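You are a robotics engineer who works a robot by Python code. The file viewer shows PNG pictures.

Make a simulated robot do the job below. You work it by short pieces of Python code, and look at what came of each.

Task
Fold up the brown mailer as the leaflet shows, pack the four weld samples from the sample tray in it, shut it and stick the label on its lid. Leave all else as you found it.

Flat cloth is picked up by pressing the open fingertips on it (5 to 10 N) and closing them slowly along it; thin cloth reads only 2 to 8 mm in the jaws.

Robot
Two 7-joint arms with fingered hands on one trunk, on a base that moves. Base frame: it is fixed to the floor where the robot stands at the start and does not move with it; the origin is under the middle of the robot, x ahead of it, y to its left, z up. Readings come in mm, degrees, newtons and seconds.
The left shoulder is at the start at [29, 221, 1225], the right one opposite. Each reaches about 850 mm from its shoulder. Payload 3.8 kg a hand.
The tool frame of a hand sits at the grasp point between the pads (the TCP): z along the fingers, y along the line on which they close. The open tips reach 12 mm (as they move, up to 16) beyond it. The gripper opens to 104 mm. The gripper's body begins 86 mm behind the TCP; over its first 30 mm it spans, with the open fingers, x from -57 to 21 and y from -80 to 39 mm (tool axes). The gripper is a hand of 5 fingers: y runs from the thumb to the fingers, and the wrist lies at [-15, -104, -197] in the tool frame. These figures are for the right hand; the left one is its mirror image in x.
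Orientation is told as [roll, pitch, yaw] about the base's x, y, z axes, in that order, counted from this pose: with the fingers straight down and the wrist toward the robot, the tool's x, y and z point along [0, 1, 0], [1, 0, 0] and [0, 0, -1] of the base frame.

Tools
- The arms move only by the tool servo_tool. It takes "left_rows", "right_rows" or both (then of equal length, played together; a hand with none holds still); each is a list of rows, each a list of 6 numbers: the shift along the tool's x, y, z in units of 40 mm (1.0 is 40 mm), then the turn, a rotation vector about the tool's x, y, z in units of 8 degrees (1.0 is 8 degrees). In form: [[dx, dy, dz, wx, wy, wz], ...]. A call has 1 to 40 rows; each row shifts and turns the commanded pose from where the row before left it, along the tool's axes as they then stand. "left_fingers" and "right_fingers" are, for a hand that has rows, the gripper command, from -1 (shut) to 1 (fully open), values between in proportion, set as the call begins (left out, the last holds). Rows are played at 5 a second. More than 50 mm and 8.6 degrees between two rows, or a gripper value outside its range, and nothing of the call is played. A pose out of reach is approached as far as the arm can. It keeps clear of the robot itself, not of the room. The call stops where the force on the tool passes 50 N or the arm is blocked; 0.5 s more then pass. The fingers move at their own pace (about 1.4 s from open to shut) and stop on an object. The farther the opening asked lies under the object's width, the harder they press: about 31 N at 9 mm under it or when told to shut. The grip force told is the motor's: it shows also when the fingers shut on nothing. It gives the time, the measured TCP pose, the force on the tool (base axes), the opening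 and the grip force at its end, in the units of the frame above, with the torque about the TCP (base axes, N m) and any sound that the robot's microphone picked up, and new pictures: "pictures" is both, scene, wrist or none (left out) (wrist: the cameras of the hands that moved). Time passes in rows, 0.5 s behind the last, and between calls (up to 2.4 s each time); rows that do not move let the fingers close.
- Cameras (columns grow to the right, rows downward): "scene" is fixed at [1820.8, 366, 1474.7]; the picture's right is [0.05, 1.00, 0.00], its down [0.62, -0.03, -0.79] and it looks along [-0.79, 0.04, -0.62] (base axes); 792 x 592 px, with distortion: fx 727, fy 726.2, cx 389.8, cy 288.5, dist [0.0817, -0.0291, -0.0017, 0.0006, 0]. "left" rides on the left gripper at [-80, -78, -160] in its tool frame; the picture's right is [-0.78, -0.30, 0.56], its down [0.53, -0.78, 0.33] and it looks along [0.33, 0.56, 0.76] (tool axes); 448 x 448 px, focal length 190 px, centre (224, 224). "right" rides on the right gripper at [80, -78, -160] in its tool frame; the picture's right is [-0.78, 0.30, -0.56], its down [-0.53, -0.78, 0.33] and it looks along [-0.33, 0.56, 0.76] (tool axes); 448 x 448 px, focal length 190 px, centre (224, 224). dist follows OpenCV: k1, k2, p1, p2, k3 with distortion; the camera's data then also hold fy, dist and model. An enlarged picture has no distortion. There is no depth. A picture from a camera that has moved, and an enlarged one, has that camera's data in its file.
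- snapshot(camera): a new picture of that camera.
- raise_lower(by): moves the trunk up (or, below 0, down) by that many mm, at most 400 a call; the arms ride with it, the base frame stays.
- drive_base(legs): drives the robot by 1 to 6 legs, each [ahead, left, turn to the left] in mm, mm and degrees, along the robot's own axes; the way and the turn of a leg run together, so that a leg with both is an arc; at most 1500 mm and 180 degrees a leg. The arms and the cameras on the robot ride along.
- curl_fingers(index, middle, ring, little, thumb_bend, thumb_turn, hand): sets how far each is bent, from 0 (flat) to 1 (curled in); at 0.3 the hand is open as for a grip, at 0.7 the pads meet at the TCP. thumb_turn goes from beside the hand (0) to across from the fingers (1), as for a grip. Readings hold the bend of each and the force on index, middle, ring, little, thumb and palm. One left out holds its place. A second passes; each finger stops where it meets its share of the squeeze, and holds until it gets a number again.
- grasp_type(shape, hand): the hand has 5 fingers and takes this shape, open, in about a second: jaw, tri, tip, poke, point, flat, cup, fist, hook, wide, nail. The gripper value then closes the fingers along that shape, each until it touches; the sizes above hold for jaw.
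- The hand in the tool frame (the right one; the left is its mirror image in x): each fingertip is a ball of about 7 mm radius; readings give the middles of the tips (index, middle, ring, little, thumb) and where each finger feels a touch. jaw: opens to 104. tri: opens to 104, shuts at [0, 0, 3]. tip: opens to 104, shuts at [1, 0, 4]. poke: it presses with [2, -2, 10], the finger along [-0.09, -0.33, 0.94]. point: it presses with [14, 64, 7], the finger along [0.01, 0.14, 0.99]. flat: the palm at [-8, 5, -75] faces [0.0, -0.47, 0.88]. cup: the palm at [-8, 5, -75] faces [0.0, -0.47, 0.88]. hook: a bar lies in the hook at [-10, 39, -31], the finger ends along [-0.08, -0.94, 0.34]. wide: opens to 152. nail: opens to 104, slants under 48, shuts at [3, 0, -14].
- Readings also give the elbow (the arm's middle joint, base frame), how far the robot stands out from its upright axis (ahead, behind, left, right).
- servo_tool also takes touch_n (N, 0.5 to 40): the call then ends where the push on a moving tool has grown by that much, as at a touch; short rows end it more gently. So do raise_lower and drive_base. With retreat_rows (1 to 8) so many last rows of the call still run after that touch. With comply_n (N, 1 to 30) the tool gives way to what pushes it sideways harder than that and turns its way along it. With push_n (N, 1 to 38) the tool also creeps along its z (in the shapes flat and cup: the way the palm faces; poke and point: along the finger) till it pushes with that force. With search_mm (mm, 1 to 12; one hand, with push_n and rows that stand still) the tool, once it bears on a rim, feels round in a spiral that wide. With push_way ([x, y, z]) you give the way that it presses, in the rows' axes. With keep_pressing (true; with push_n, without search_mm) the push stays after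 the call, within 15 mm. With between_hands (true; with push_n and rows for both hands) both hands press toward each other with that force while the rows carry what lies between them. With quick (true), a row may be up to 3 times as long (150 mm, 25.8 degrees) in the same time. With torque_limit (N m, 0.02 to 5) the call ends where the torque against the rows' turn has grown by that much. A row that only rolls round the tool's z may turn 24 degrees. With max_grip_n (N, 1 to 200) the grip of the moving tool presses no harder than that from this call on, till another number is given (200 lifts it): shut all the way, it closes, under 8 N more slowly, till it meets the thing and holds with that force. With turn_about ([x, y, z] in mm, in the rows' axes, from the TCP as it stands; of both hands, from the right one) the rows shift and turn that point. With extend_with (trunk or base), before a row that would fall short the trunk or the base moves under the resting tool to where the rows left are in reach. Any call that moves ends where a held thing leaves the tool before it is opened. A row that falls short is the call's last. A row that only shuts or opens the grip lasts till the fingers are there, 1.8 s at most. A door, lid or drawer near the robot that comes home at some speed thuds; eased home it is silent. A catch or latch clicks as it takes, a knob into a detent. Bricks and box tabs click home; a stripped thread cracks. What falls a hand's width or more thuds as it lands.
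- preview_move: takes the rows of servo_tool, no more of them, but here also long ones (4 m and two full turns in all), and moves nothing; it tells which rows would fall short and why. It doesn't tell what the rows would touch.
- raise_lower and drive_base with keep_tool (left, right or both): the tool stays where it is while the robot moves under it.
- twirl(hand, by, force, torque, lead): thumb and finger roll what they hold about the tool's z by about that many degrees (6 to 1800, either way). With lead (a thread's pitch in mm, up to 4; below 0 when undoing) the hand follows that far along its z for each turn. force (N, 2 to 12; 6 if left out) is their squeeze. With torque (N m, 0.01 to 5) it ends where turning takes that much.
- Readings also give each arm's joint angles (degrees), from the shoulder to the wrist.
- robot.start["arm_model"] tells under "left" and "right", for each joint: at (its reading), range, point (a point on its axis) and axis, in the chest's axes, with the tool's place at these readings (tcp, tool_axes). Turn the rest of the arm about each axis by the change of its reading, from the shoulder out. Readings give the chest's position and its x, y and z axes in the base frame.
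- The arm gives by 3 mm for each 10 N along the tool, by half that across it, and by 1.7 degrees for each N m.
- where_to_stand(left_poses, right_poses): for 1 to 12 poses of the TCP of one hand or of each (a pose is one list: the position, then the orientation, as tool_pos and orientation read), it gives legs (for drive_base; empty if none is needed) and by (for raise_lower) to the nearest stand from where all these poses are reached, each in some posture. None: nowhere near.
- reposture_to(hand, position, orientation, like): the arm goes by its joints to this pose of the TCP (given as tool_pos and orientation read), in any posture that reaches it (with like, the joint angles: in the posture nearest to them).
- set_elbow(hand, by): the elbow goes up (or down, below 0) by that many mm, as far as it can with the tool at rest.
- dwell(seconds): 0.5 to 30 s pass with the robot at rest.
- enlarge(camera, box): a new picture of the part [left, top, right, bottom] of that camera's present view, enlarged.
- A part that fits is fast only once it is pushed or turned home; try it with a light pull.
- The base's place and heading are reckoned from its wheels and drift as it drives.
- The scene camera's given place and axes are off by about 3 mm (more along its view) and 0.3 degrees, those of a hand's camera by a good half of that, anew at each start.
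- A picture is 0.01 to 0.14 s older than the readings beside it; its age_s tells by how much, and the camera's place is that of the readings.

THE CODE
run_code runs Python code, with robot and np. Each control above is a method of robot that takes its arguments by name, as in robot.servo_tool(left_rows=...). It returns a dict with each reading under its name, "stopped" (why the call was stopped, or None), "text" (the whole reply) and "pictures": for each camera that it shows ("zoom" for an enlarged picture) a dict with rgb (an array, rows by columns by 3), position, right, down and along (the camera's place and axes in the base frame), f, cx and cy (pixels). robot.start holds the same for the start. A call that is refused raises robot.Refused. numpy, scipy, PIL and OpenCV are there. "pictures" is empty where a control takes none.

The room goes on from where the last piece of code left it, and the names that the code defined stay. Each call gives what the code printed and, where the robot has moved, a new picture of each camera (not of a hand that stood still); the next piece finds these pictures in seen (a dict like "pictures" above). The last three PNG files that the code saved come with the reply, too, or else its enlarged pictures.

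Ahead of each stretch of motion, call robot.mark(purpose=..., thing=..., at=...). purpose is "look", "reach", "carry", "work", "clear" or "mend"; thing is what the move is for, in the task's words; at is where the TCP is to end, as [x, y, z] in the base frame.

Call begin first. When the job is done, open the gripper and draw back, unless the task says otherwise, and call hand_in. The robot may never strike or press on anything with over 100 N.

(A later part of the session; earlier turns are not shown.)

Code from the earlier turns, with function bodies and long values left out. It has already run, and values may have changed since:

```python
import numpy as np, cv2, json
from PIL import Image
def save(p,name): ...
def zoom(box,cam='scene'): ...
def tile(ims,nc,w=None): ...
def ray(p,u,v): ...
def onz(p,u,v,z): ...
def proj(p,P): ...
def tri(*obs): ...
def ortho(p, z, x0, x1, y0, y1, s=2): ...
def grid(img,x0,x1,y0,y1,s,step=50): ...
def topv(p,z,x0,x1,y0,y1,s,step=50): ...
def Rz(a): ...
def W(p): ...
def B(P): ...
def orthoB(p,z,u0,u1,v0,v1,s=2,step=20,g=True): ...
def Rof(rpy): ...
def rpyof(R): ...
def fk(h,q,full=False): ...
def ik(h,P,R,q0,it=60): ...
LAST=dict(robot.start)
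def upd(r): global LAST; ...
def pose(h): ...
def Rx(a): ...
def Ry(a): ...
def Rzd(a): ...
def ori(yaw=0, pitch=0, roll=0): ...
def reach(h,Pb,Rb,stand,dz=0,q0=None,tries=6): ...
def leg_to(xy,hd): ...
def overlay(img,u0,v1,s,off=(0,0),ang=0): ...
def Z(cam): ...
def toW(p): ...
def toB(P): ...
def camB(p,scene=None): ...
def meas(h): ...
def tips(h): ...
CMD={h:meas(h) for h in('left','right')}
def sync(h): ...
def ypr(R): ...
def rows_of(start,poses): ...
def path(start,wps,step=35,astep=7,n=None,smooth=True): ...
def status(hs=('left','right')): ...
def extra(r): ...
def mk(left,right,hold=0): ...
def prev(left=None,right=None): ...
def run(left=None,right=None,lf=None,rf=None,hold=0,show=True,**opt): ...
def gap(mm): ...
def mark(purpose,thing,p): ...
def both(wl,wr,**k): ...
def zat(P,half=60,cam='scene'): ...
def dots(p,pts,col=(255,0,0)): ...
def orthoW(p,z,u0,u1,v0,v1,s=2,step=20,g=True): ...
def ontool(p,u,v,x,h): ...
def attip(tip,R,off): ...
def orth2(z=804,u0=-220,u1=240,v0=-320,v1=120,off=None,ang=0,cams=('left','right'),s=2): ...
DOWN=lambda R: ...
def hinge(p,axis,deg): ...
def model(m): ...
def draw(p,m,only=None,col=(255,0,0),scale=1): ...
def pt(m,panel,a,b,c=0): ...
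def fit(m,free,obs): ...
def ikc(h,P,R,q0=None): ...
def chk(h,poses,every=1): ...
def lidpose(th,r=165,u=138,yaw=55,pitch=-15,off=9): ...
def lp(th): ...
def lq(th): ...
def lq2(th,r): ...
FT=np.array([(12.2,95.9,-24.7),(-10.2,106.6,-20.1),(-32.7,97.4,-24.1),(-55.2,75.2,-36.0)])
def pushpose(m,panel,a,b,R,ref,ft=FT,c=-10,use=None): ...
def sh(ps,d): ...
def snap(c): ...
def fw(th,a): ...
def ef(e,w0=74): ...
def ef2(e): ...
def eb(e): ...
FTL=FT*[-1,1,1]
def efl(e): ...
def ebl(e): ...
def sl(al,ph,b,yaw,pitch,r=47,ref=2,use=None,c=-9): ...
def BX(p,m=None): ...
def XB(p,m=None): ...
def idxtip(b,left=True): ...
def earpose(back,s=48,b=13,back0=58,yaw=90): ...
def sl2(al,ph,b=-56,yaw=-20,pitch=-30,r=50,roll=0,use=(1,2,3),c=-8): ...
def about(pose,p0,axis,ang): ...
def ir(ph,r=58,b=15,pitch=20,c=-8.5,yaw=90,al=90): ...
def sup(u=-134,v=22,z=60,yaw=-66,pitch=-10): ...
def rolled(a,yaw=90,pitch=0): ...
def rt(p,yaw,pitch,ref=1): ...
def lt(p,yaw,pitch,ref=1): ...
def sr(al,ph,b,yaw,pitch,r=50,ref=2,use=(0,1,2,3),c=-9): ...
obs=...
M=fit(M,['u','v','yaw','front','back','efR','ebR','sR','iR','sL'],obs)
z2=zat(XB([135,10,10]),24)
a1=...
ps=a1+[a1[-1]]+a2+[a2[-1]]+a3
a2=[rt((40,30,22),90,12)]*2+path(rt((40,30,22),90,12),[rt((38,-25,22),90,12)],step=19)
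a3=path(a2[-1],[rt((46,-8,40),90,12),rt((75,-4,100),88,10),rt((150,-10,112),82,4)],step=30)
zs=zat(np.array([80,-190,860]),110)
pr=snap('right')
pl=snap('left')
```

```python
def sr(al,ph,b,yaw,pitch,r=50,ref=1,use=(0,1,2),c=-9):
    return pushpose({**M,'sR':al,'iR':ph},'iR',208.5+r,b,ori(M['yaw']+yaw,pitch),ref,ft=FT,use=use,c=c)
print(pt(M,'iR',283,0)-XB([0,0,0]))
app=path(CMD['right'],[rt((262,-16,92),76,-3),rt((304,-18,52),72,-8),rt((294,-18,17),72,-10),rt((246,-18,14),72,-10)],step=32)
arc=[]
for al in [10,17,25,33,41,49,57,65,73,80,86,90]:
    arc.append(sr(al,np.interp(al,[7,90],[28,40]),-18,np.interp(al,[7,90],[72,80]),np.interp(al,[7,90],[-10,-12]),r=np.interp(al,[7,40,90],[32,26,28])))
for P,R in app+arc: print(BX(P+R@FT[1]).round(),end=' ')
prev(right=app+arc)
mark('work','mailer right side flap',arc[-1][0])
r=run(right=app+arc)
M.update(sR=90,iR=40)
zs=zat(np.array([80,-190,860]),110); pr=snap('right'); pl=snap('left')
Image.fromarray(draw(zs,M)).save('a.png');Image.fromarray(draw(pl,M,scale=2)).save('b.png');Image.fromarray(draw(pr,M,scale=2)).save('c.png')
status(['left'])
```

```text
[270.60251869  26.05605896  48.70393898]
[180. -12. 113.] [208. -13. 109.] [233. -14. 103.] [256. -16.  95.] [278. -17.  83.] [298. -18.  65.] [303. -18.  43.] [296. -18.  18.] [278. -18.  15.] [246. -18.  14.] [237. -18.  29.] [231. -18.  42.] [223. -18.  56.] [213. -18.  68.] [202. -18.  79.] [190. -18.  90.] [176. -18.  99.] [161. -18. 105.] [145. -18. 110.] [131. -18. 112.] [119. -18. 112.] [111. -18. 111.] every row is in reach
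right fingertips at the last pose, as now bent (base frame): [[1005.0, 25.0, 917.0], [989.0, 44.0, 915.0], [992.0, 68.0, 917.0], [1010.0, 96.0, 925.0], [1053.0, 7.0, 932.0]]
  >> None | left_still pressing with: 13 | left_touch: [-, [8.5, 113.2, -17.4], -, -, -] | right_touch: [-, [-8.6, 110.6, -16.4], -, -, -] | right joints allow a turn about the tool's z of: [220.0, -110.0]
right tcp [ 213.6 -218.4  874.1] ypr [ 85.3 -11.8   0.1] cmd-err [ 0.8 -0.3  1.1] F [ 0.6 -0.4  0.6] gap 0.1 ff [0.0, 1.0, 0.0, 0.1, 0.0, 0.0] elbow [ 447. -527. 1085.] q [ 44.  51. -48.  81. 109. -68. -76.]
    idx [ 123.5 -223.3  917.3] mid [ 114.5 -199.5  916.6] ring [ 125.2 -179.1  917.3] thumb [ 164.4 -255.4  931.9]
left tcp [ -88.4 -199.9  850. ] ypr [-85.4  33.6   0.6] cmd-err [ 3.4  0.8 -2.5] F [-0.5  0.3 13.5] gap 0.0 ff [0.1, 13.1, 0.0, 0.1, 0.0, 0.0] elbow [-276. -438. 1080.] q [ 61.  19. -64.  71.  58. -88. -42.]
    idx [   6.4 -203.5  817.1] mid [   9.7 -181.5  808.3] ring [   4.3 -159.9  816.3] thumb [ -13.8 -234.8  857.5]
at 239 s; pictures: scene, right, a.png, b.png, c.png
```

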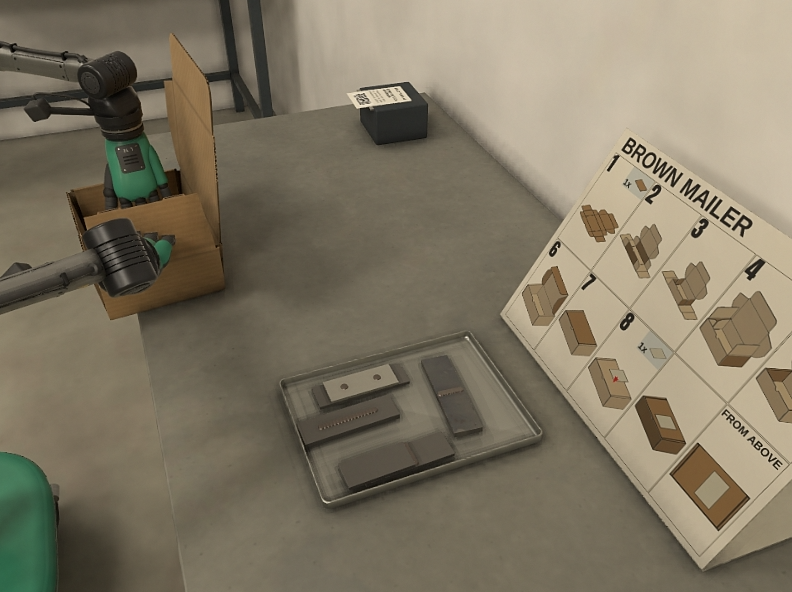

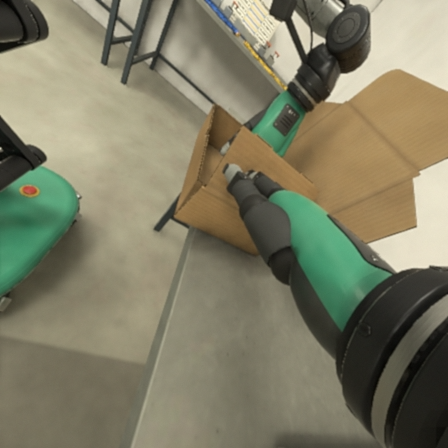

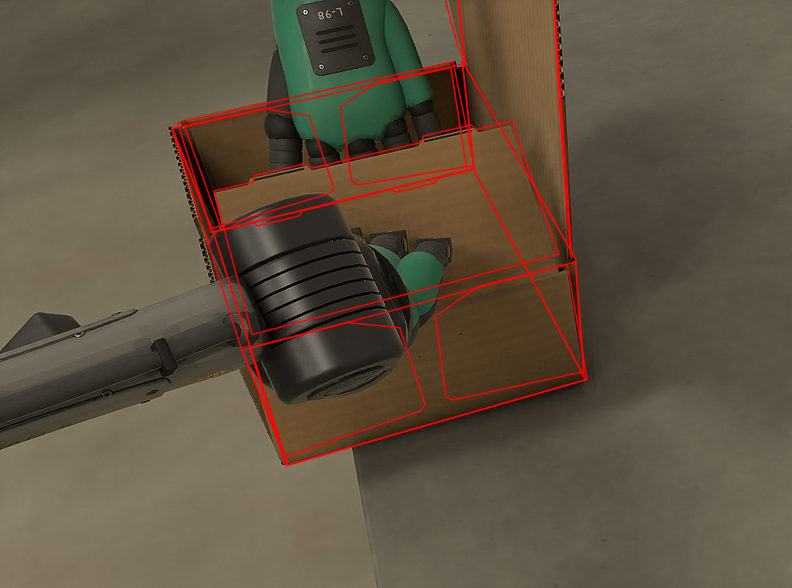

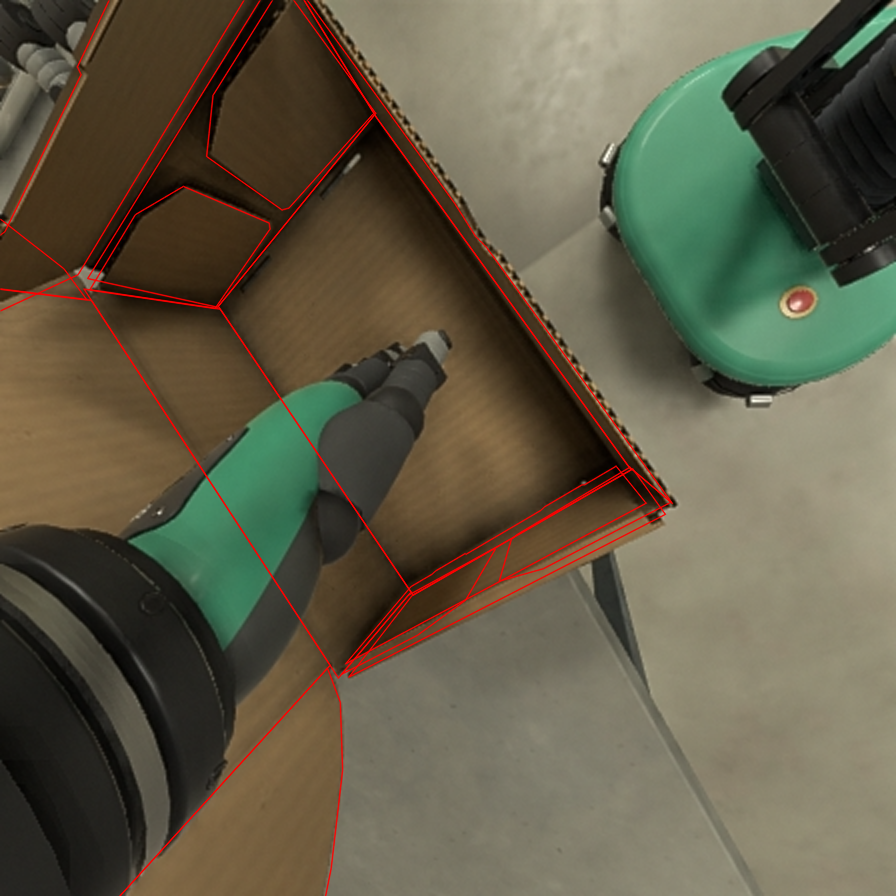

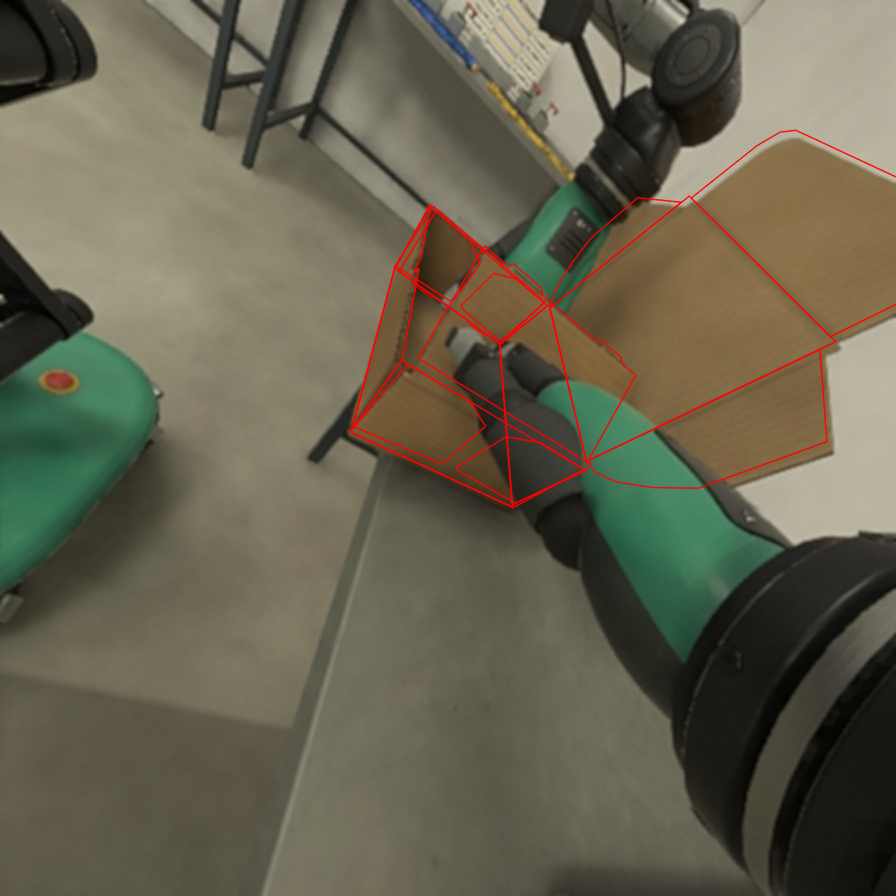

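```python
fold=[sr(90.5,ph,-14,yw,p,r=r_,c=-7) for ph,yw,p,r_ in [(50,81,-11,32),(61,82,-9,36),(72,84,-6,39),(83,85,-2,40),(94,86,2,40),(103,87,6,39),(108,88,8,38)]]
mark('work','mailer right inner wall',fold[-1][0])
r=run(right=fold)
M.update(iR=104)
def il(ph,r=60,b=4,pitch=20,c=-8,yaw=-90,al=90):
    return pushpose({**M,'sR':al,'iR':ph},'iR',208.5+r,b,ori(M['yaw']+yaw,pitch),1,ft=FTL,use=(0,1,2),c=c)
sync('left')
ps=path(CMD['left'],[lt((4,10,60),-89,30),lt((18,6,112),-90,23),lt((50,4,112),-90,20)],step=34)
mark('reach','mailer right inner wall',ps[-1][0])
r=run(left=ps); sync('left')
zs=zat(np.array([80,-190,860]),110); pr=snap('right'); pl=snap('left')
Image.fromarray(draw(zs,M)).save('a.png');Image.fromarray(draw(pl,M,scale=2)).save('b.png');Image.fromarray(draw(pr,M,scale=2)).save('c.png')
print([BX(t).round(1).tolist() for t in tips('left')],[BX(t).round(1).tolist() for t in tips('right')])
```

```text
>> None | left_still pressing with: 13 | left_touch: [-, [8.7, 113.4, -18.0], -, -, -] | right_touch: [-, [-11.1, 107.3, -17.3], -, -, -] | right joints allow a turn about the tool's z of: [150.0, -110.0]
right tcp [ 192.9 -202.3  877.1] ypr [93.5  7.5 -0.1] cmd-err [1.4 0.3 2.3] F [-0.3  1.4  3.2] gap 0.1 ff [0.1, 3.4, 0.1, 0.1, 0.1, 0.0] elbow [ 414. -474. 1106.] q [ 58.  43. -60.  80.  91. -76. -66.]
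    idx [  95.2 -220.6  888.3] mid [  82.7 -197.7  884.1] ring [  90.6 -176.6  887.8] thumb [ 133.  -247.   916.3]
  >> None | right_touch: [-, [-10.7, 107.1, -14.4], -, -, -] | left joints allow a turn about the tool's z of: [60.0, -110.0]
left tcp [ -54.3 -204.2  927. ] ypr [-85.1  22.8  -0.7] cmd-err [ 0.   0.2 -6.1] F [0.3 0.5 0.1] gap 0.0 ff [0.0, 0.0, 0.0, 0.1, 0.1, 0.1] elbow [-286. -435. 1093.] q [ 62.  20. -56.  79.  66. -92. -38.]
    idx [  45.1 -206.3  912.6] mid [  49.1 -183.5  902.7] ring [  42.5 -162.8  911.1] thumb [  18.2 -237.9  948.6]
[[41.7, -17.6, 109.1], [47.9, 4.7, 99.2], [43.3, 26.0, 107.6], [28.7, 48.8, 127.6], [11.9, -46.4, 145.1]] [[89.8, -36.3, 84.2], [81.4, -13.3, 78.8], [89.5, 7.9, 83.6], [112.2, 30.7, 98.8], [125.0, -66.1, 112.3]]
at 242 s; pictures: scene, right, left, a.png, b.png, c.png
```

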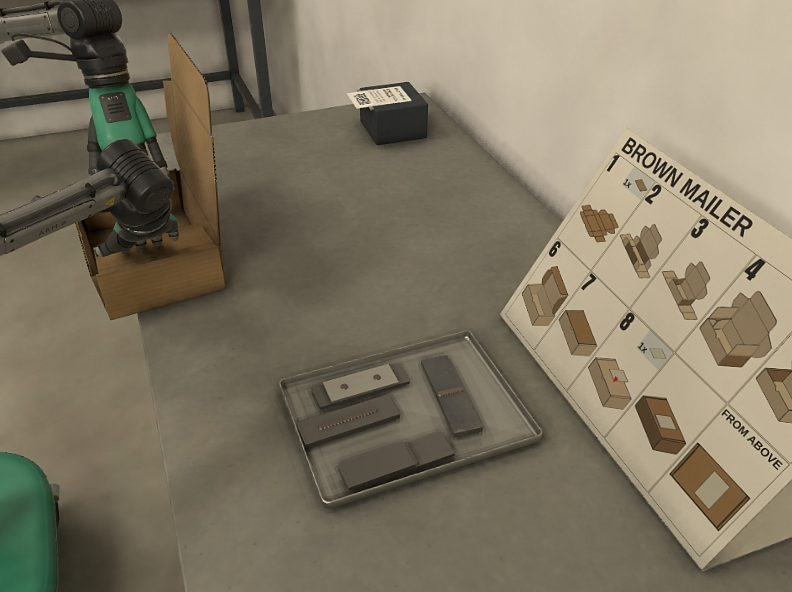

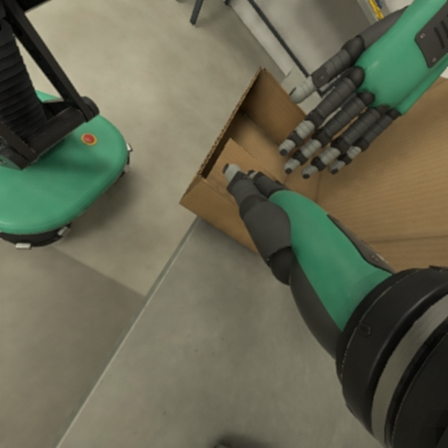

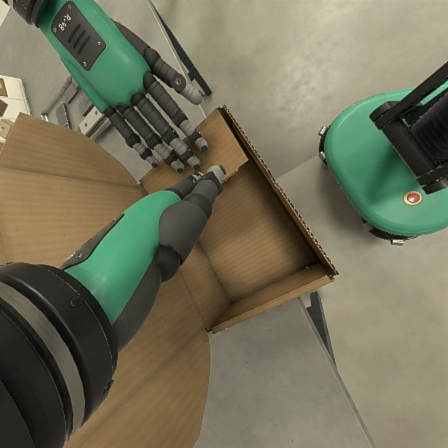

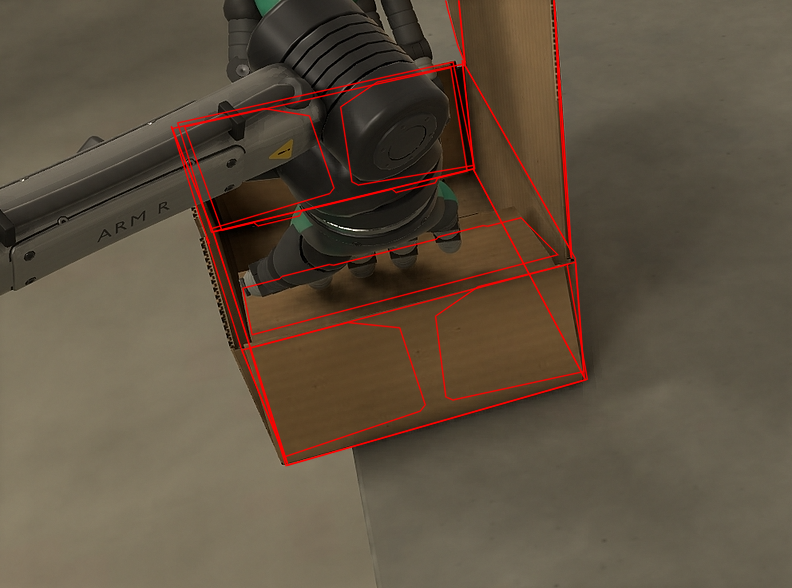

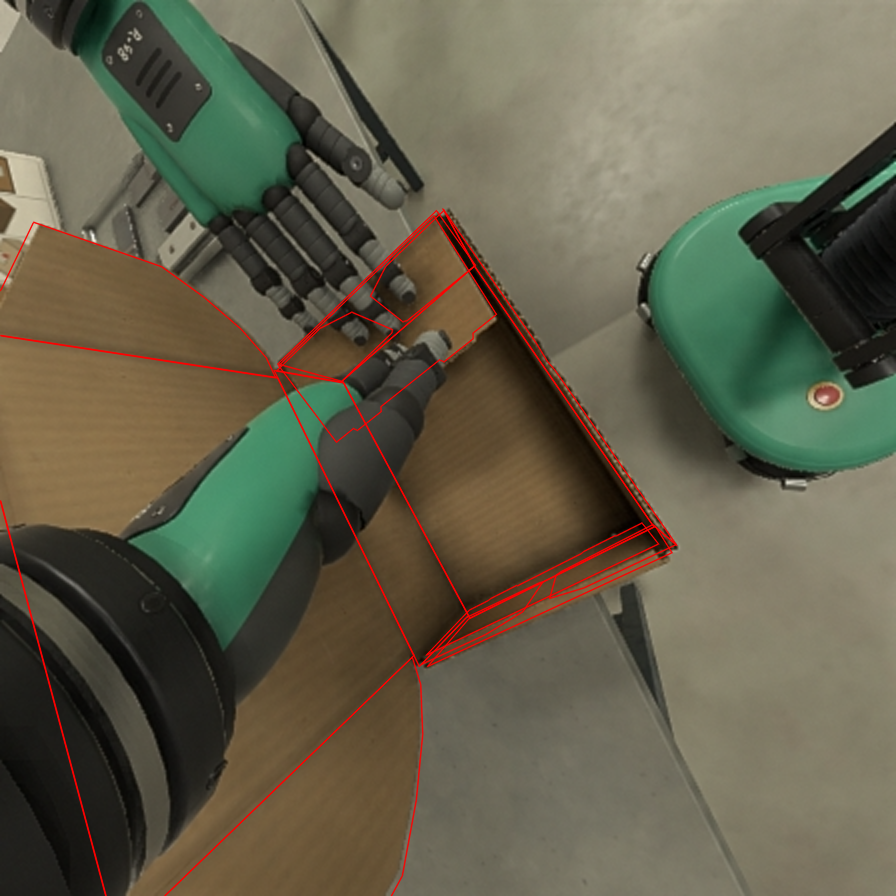

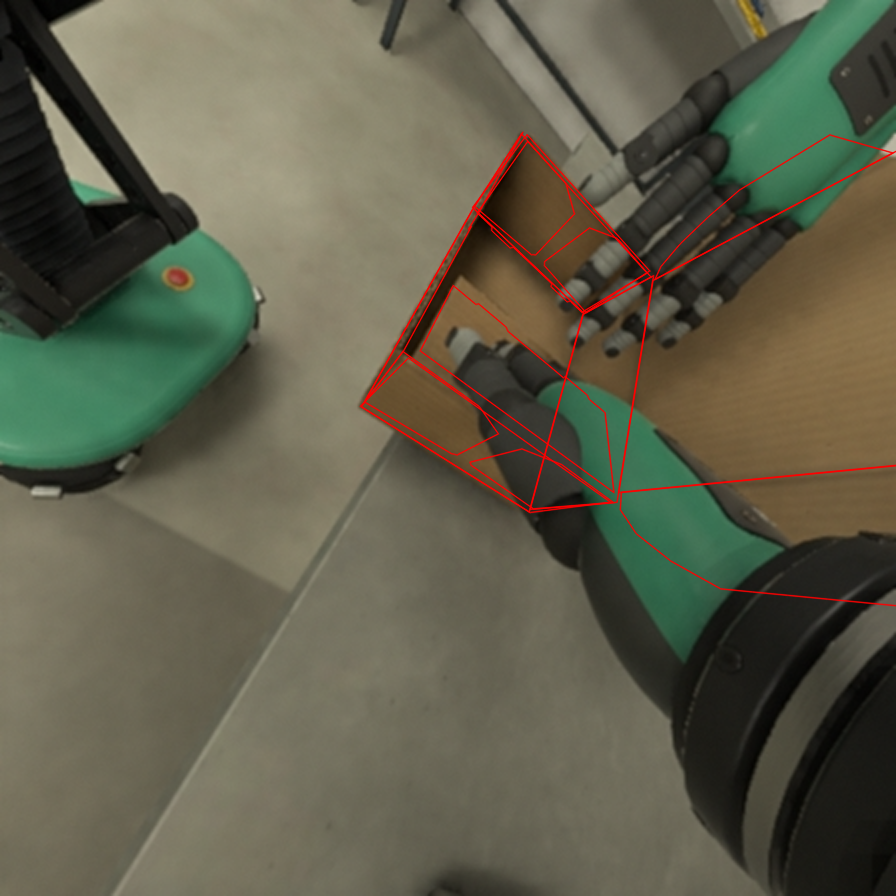

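```python
c0=CMD['right']
Rp=[c0,c0,c0]+path(c0,[rt((92,-12,98),88,6),rt((134,-4,98),88,-2),rt((146,2,76),88,-9),rt((135,4,58),88,-12)],step=30)
Lp=path(CMD['left'],[il(110)],n=3); Lp+=[Lp[-1]]*(len(Rp)-3)
mark('work','mailer right inner wall',Lp[-1][0])
r=run(left=Lp,right=Rp)
print([BX(t).round(1).tolist() for t in tips('left')],[BX(t).round(1).tolist() for t in tips('right')])
zs=zat(np.array([80,-190,860]),110); pl=snap('left'); M['iR']=108
Image.fromarray(draw(zs,M)).save('a.png');Image.fromarray(draw(pl,M,scale=2)).save('b.png')
```

```text
>> None | left_touch: [-, [10.9, 108.5, -15.4], -, -, -] | left joints allow a turn about the tool's z of: [60.0, -120.0] | right joints allow a turn about the tool's z of: [60.0, -30.0]
left tcp [ -43.9 -203.8  889.6] ypr [-84.3  19.6   0.2] cmd-err [ 0.8 -0.3 -0.2] F [-2.  -1.   1.2] gap 0.0 ff [0.1, 1.8, 0.0, 0.0, 0.1, 0.0] elbow [-289. -443. 1079.] q [ 59.  21. -58.  78.  65. -85. -40.]
    idx [  56.1 -204.9  880.6] mid [  60.8 -182.8  872.7] ring [  53.2 -161.3  879.8] thumb [  27.5 -237.3  914.5]
right tcp [ 238.5 -181.2  820.8] ypr [ 93.5 -11.8   0.3] cmd-err [ 2.  -1.3  1.1] F [ 0.1 -0.1 -0.2] gap 0.1 ff [0.1, 0.1, 0.0, 0.1, 0.0, 0.0] elbow [ 390. -474. 1076.] q [ 52.  36. -50.  50. 108. -80. -97.]
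    idx [ 150.  -198.8  864. ] mid [ 138.3 -177.3  862.1] ring [ 145.4 -154.8  863.9] thumb [ 195.1 -224.6  878.7]
[[52.8, -17.2, 77.1], [59.6, 4.3, 69.2], [54.1, 26.4, 76.3], [38.2, 48.8, 95.7], [21.2, -46.8, 111.0]] [[146.9, -20.2, 60.5], [137.2, 2.3, 58.6], [146.4, 24.0, 60.4], [173.0, 46.7, 67.4], [189.3, -50.2, 75.2]]
at 245 s; pictures: scene, right, left, a.png, b.png
```

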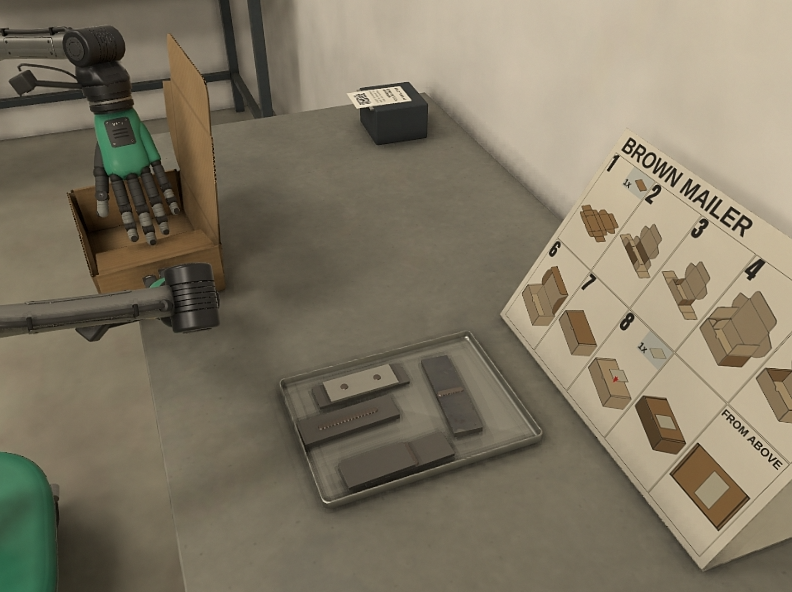

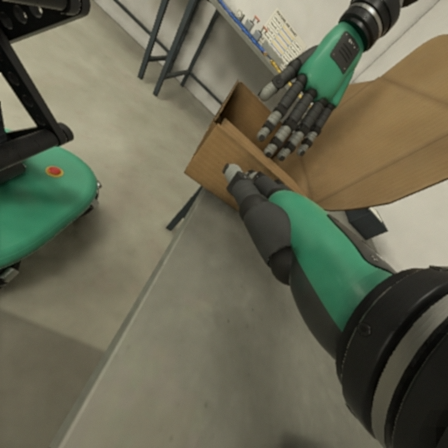

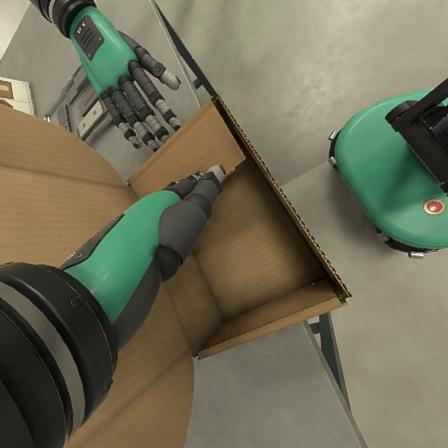

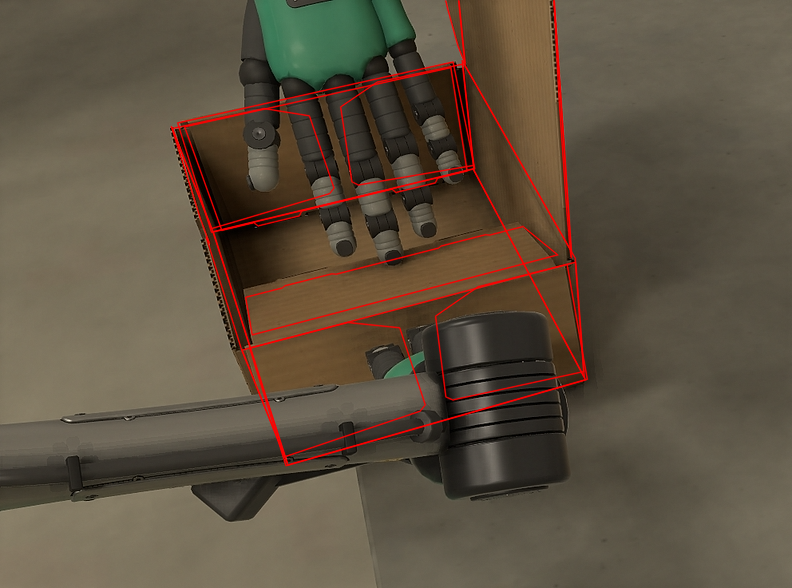

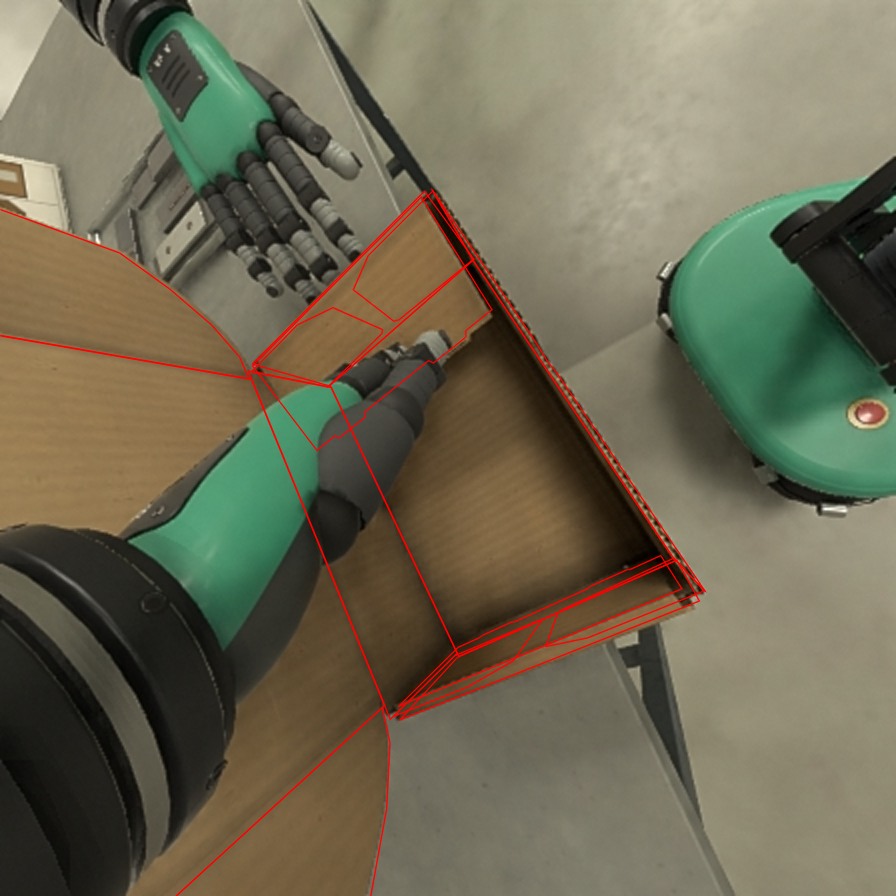

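```python
Q=Rzd(M['yaw'])
seq=[(119,19),(128,18),(137,16),(146,14),(154,11),(161,8),(168,6),(174,4),(180,2)]
Lp=[il(a,pitch=p,r=59) for a,p in seq]
Lp+=[(Lp[-1][0]+Q@np.array([d,0,1.]),Lp[-1][1]) for d in (4,8,12)]
c0=CMD['right']; n=len(Lp)
Rp=[(c0[0]+Q@np.array([-np.interp(i,[0,1,6,n-1],[2,3.5,4.5,9]),1,0]),c0[1]) for i in range(n)]
mark('work','mailer right inner wall tabs',Lp[-1][0])
r=run(left=Lp,right=Rp)
print([k for k in r if not k.startswith(('left','right'))])
print([BX(t).round(1).tolist() for t in tips('left')],[BX(t).round(1).tolist() for t in tips('right')])
M['iR']=180
pl=snap('left'); Image.fromarray(draw(pl,M,scale=2)).save('a.png')
save(zat(XB([118,-43,5]),40,'left'),'b.png'); save(zat(XB([118,43,5]),40,'left'),'c.png')
```

```text
>> None | left_touch: [-, [6.7, 107.7, -11.5], -, -, -] | right_touch: [-, [-6.7, 112.0, -15.8], -, -, -] | left joints allow a turn about the tool's z of: [40.0, -150.0] | right joints allow a turn about the tool's z of: [60.0, -30.0]
left tcp [  13.1 -198.5  805. ] ypr [-84.    1.4   0. ] cmd-err [-3.6 -0.9 -2.1] F [-12.9  -1.2   2.9] gap 0.0 ff [0.1, 13.2, 0.0, 0.1, 0.1, 0.0] elbow [-268. -469. 1032.] q [ 48.  16. -53.  68.  71. -66. -54.]
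    idx [ 110.9 -199.1  827.5] mid [ 111.4 -178.4  816.1] ring [ 108.  -155.6  827.1] thumb [  73.6 -232.6  849.9]
right tcp [ 235.2 -180.2  820.8] ypr [ 93.  -12.5   0.4] cmd-err [ 7.9 -0.4  1.1] F [14.2  1.6  0.4] gap 0.1 ff [0.1, 14.2, 0.1, 0.1, 0.1, 0.0] elbow [ 387. -477. 1074.] q [ 52.  36. -50.  50. 108. -80. -97.]
    idx [ 147.2 -196.9  865.2] mid [ 137.  -173.8  859.1] ring [ 142.9 -152.9  865. ] thumb [ 192.2 -223.1  879.4]
['stopped', 'text', 't', 'trunk travel left (down, up)', 'robot x, y, heading', 'stands out', 'chest position', 'chest axes', 'pictures']
[[107.9, -16.8, 24.0], [110.4, 3.9, 12.6], [109.1, 26.9, 23.6], [87.9, 49.2, 37.0], [67.5, -46.5, 46.4]] [[144.2, -18.0, 61.7], [136.3, 6.0, 55.6], [144.2, 26.2, 61.5], [171.0, 48.6, 68.1], [186.5, -48.4, 75.9]]
at 248 s; pictures: scene, right, left, a.png, b.png, c.png
```

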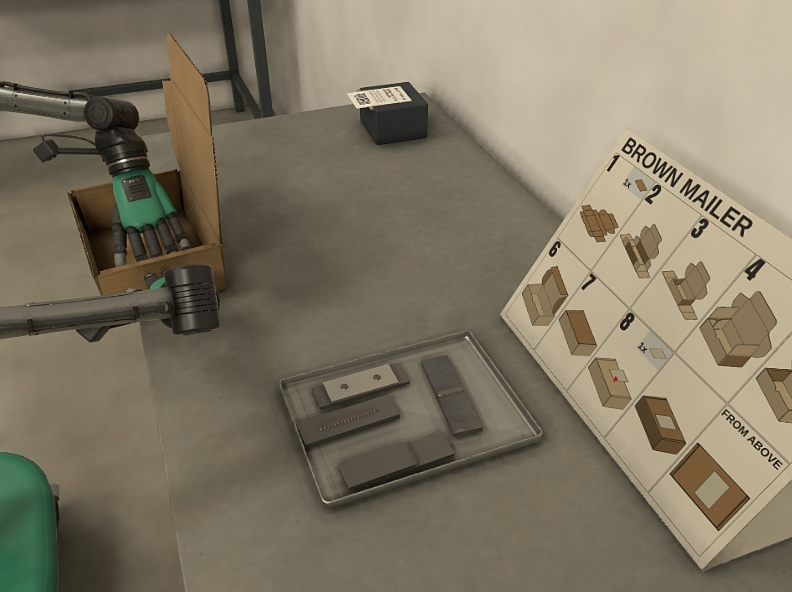

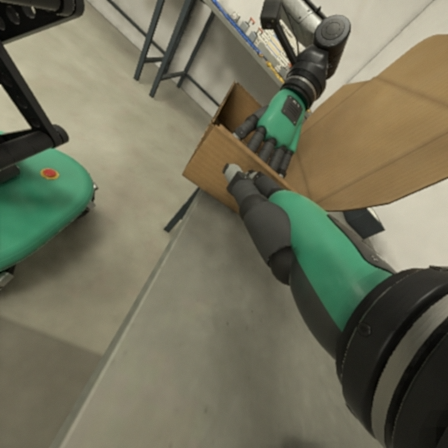

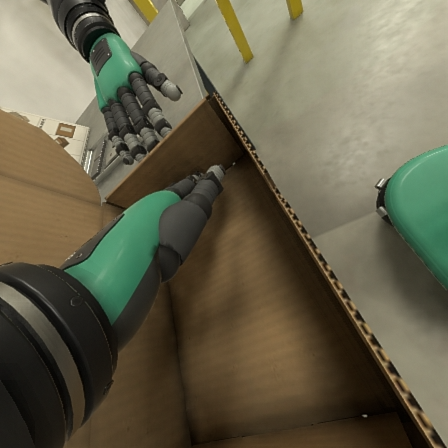

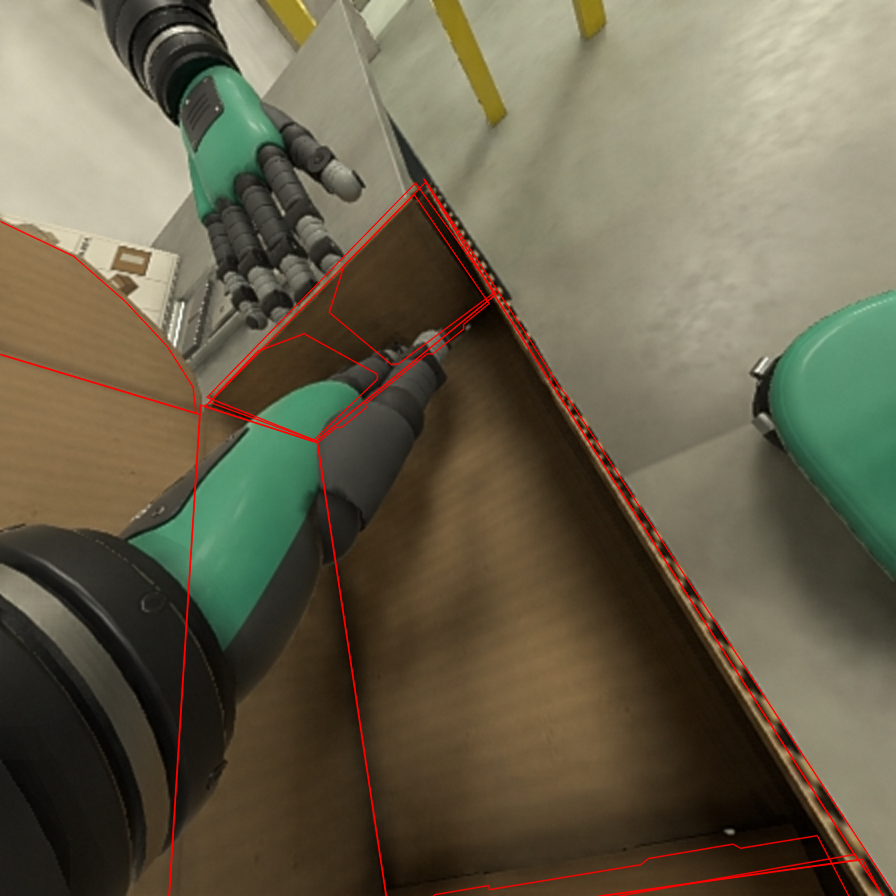

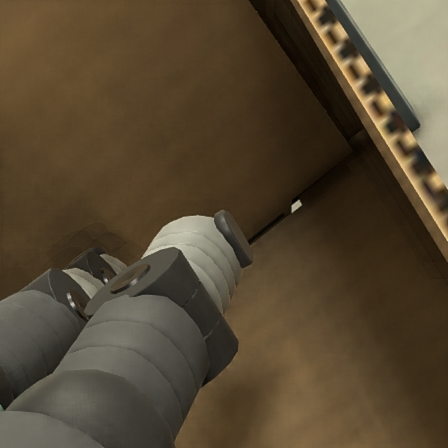

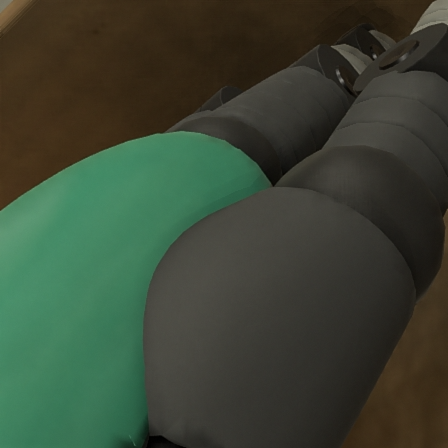

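```python
cL=CMD['left']; c0=CMD['right']
Lp=[(cL[0]+Q@np.array([d,0,1.5]),cL[1]) for d in (3,6)]
Rp=[(c0[0]+Q@np.array([-d,0,0]),c0[1]) for d in (1.5,3)]
r=run(left=Lp,right=Rp)
print([k for k in r if not k.startswith(('left','right'))])
print([BX(t).round(1).tolist() for t in tips('left')],[BX(t).round(1).tolist() for t in tips('right')])
save(zat(XB([118,-50,5]),24,'left'),'b.png')
save(zat(XB([-118,-43,5]),40,'left'),'c.png')
save(zat(np.array([430,0,805]),95),'a.png')
```

```text
>> None | left_touch: [-, [7.1, 108.4, -11.2], -, -, -] | right_touch: [-, [-7.2, 110.8, -16.3], -, -, -] | left joints allow a turn about the tool's z of: [40.0, -140.0] | right joints allow a turn about the tool's z of: [250.0, -30.0]
left tcp [  14.1 -196.5  805.5] ypr [-83.8   1.6   0. ] cmd-err [-8.6  0.5 -3.1] F [-24.3  -2.6   1.8] gap 0.0 ff [0.0, 24.5, 0.0, 0.0, 0.1, 0.0] elbow [-263. -468. 1033.] q [ 48.  15. -53.  67.  70. -66. -54.]
    idx [ 112.1 -196.8  827.7] mid [ 112.2 -176.3  815.5] ring [ 108.9 -153.3  827.2] thumb [  74.9 -230.4  850.2]
right tcp [ 235.5 -180.7  821. ] ypr [ 92.5 -12.9   0.4] cmd-err [11.1 -0.6  1.3] F [21.9  2.9  1. ] gap 0.1 ff [0.1, 22.5, 0.0, 0.0, 0.0, 0.0] elbow [ 387. -477. 1075.] q [ 52.  36. -50.  50. 108. -80. -97.]
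    idx [ 147.6 -196.7  866. ] mid [ 138.1 -174.2  858.2] ring [ 143.7 -152.6  865.8] thumb [ 192.5 -223.2  879.9]
['stopped', 'text', 't', 'trunk travel left (down, up)', 'robot x, y, heading', 'stands out', 'chest position', 'chest axes', 'pictures']
[[109.3, -14.6, 24.2], [111.4, 5.9, 12.0], [110.3, 29.1, 23.7], [89.0, 51.3, 37.2], [69.1, -44.4, 46.7]] [[144.7, -17.8, 62.5], [137.3, 5.4, 54.7], [145.0, 26.4, 62.3], [172.1, 48.6, 68.7], [186.8, -48.5, 76.4]]
at 249 s; pictures: scene, b.png, c.png, a.png
```

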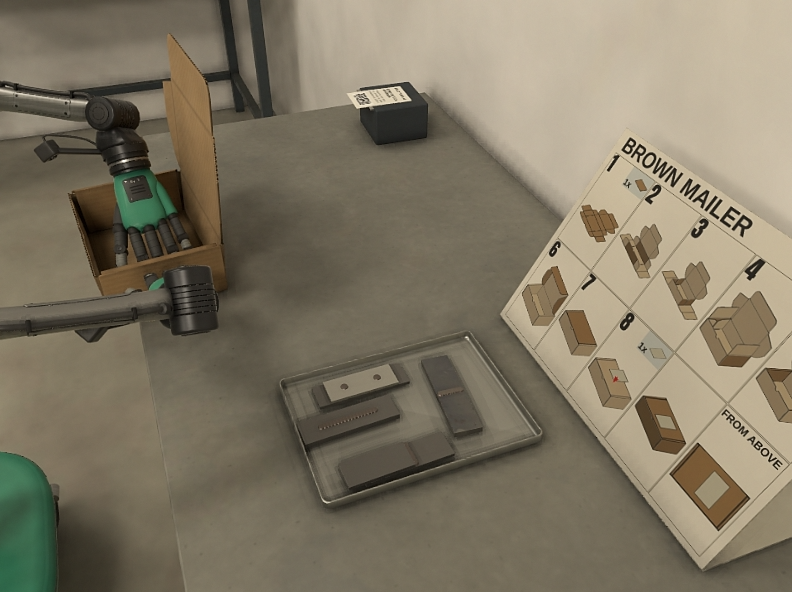

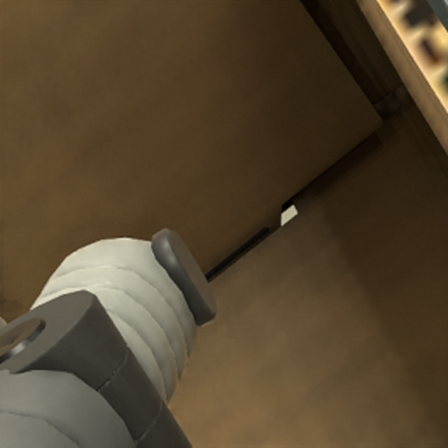

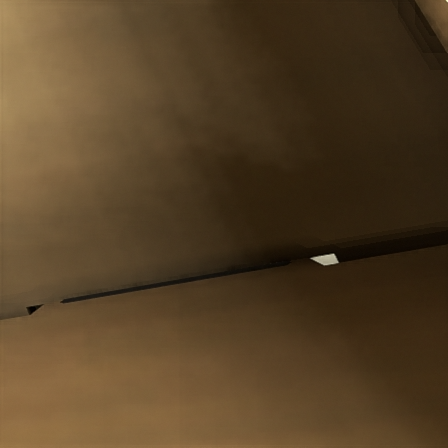

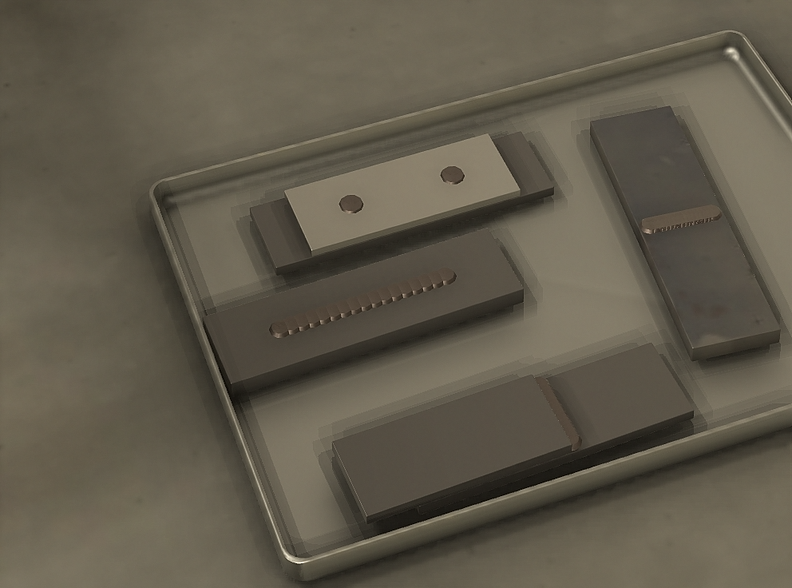

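```python
zt=zat(np.array([430,0,805]),95)
zA=zat(np.array([385,-40,810]),48); zC=zat(np.array([490,-10,810]),48); zD=zat(np.array([420,80,810]),48)
save(zA,'a.png'); save(zC,'b.png'); save(zD,'c.png')
for n,p,z in [('tray FL',(152,188),813),('tray FR',(295,567),813),('tray BL',(735,33),813)]: print(n,onz(zt,*p,z).round(1))
print(toB([LAST['robot x, y, heading'][0],LAST['robot x, y, heading'][1],0]),LAST['robot x, y, heading'])
```

```text
tray FL [345.4 -76.1 813. ]
tray FR [540.4 -76.3 813. ]
tray BL [346.1 187.3 813. ]
[  14.52625592 -710.55695214    0.        ] [1051.7, -471.2, 109.2]
at 249 s; pictures: a.png, b.png, c.png
```

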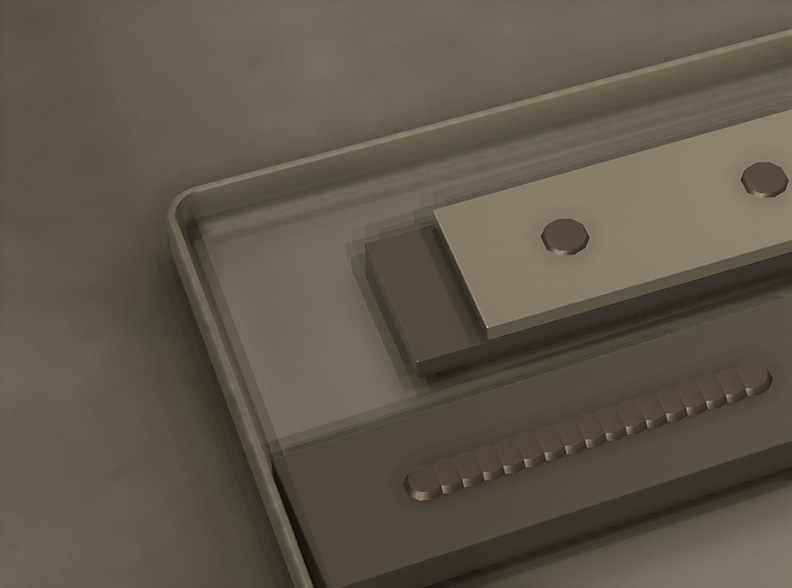

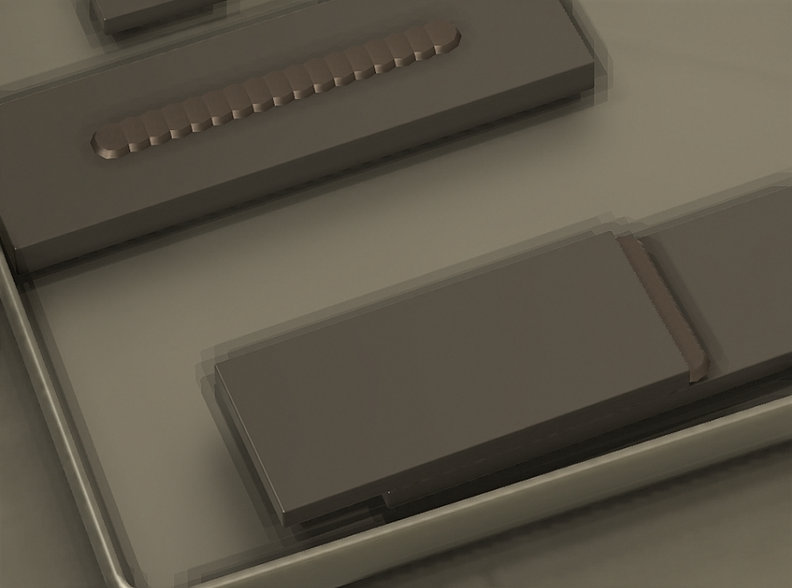

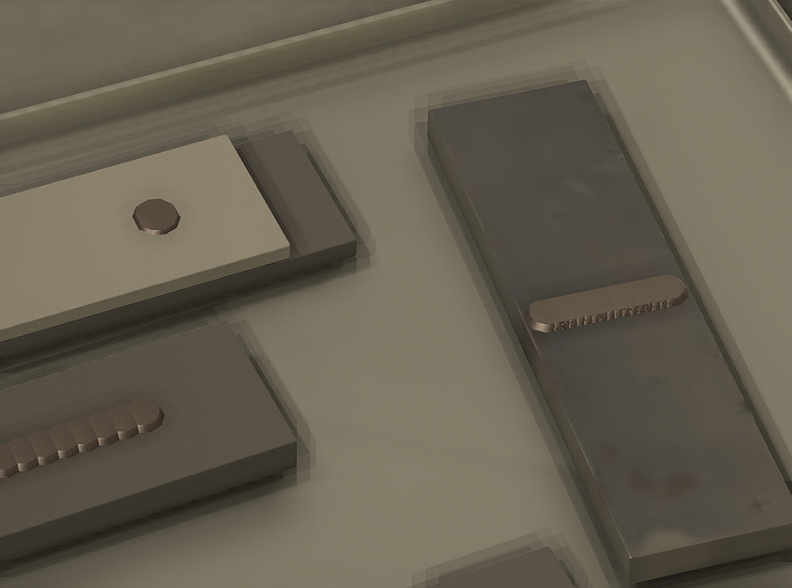

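```python
def vert(p,top,bot):
    # height of a vertical edge whose foot is at z0
    for z0 in (804,):
        B=onz(p,*bot,z0); hs=np.arange(0,25,0.1); uv=proj(p,B+np.c_[0*hs,0*hs,hs]); return round(hs[np.argmin(np.linalg.norm(uv-top,axis=1))],1)
print('A low',vert(zA,(417,361),(419,377)),'A top plate',vert(zA,(487,328),(488,339)),'B',vert(zD,(296,442),(296,467)),'D',vert(zD,(630,557),(630,584)),'C top',vert(zC,(282,512),(284,528)),'C low',vert(zC,(388,493),(390,511)))
S={}
S['A']=[onz(zA,365,243,810),onz(zA,417,361,810),onz(zD,356,240,810),onz(zD,292,130,810)]
S['Atop']=[onz(zA,433,210,814),onz(zA,487,328,814),onz(zD,290,247,814),onz(zD,228,135,814)]
S['B']=[onz(zA,272,462,814),onz(zC,16,250,814),onz(zD,296,442,814),onz(zD,229,321,814)]
S['C']=[onz(zC,215,364,815),onz(zC,282,512,815),onz(zt,694,411,809.5),onz(zt,653,344,809.5)]
S['D']=[onz(zD,428,112,813),onz(zD,630,557,813),onz(zt,781,330,813),onz(zD,586,80,813)]
for k,v in S.items():
    v=np.array(v); print(k,v[:,:2].round(1).tolist(),'sides',np.linalg.norm((v-np.roll(v,-1,0))[:,:2],axis=1).round(1),'c',v.mean(0).round(1))
print('right rim',onz(zC,250,570,813).round(1),onz(zC,790,400,813).round(1),'left rim',onz(zA,200,190,813).round(1),onz(zA,780,33,813).round(1))
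```

```text
A low 4.7 A top plate 3.2 B 7.3 D 7.8 C top 4.7 C low 5.2
A [[367.4, -41.5], [402.5, -41.1], [401.6, 77.8], [366.5, 77.6]] sides [ 35.1 118.9  35.2 119.1] c [384.5  18.2 810. ]
Atop [[367.3, -26.6], [402.7, -26.3], [402.2, 62.8], [366.8, 62.8]] sides [35.4 89.  35.4 89.5] c [384.7  18.2 814. ]
B [[421.0, -75.9], [455.9, -74.4], [452.1, 44.0], [417.0, 43.5]] sides [ 34.9 118.5  35.1 119.4] c [436.5 -15.7 814. ]
C [[495.5, -48.1], [530.8, -47.1], [526.7, 82.1], [492.0, 81.3]] sides [ 35.3 129.3  34.8 129.4] c [511.3  17.  812.2]
D [[374.8, 105.5], [501.7, 93.1], [506.1, 128.3], [378.0, 141.1]] sides [127.5  35.4 128.7  35.7] c [440.2 117.  813. ]
right rim [538.9 -55.9 813. ] [539.8  47.3 813. ] left rim [343.2 -69.7 813. ] [342.6  59.1 813. ]
at 249 s; pictures: none, as the robot has not moved
```

```python
P0=meas('right')[0]
mark('carry','brown mailer',P0+[100,140,0])
r=upd(robot.drive_base(legs=[[140,-100,0]])); extra(r)
b1=toB([*LAST['robot x, y, heading'][:2],0]); print(b1,LAST['robot x, y, heading'])
dP=meas('right')[0]-P0; print(dP)
for h in CMD: CMD[h]=(CMD[h][0]+dP*[1,1,0],CMD[h][1])
status()
M['u']+=dP[0]+1.5; M['v']+=dP[1]
zs=zat(XB([0,0,60]),110); pl=snap('left'); pr=snap('right')
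Image.fromarray(draw(zs,M)).save('a.png');Image.fromarray(draw(pl,M,scale=2)).save('b.png');Image.fromarray(draw(pr,M,scale=2)).save('c.png')
```

```text
>> None | left_touch: [-, [14.3, 109.4, -16.0], [37.7, 105.2, -23.7], -, -] | right_touch: [-, [-7.4, 113.8, -19.6], -, -, -] | heard: click, click
[ 117.45006582 -568.18792686    0.        ] [1105.3, -303.9, 109.0]
[ 99.17094174 146.01539068   1.8       ]
left tcp [111.8 -54.7 803.7] ypr [-84.2   1.7  -0.1] cmd-err [-10.   -3.7  -4.9] F [-27.   -8.    2.2] gap 0.0 ff [0.1, 27.6, 3.2, 0.0, 0.0, 0.0] elbow [-164. -326. 1034.] q [ 48.  16. -53.  67.  70. -66. -54.]
    idx [209.8 -55.7 825.7] mid [214.6 -34.1 818.7] ring [207.  -12.1 825.2] thumb [172.4 -89.  848.4]
right tcp [334.7 -34.7 822.8] ypr [ 91.4 -13.8   0.5] cmd-err [11.1 -0.6  3.1] F [25.9  6.9  3.1] gap 0.1 ff [0.0, 26.1, 0.0, 0.0, 0.0, 0.0] elbow [ 489. -333. 1077.] q [ 52.  36. -49.  50. 109. -80. -96.]
    idx [247.2 -48.9 869.2] mid [236.4 -26.1 866.3] ring [244.1  -4.8 869. ] thumb [291.8 -76.2 882.4]
at 256 s; pictures: scene, right, left, a.png, b.png, c.png
```

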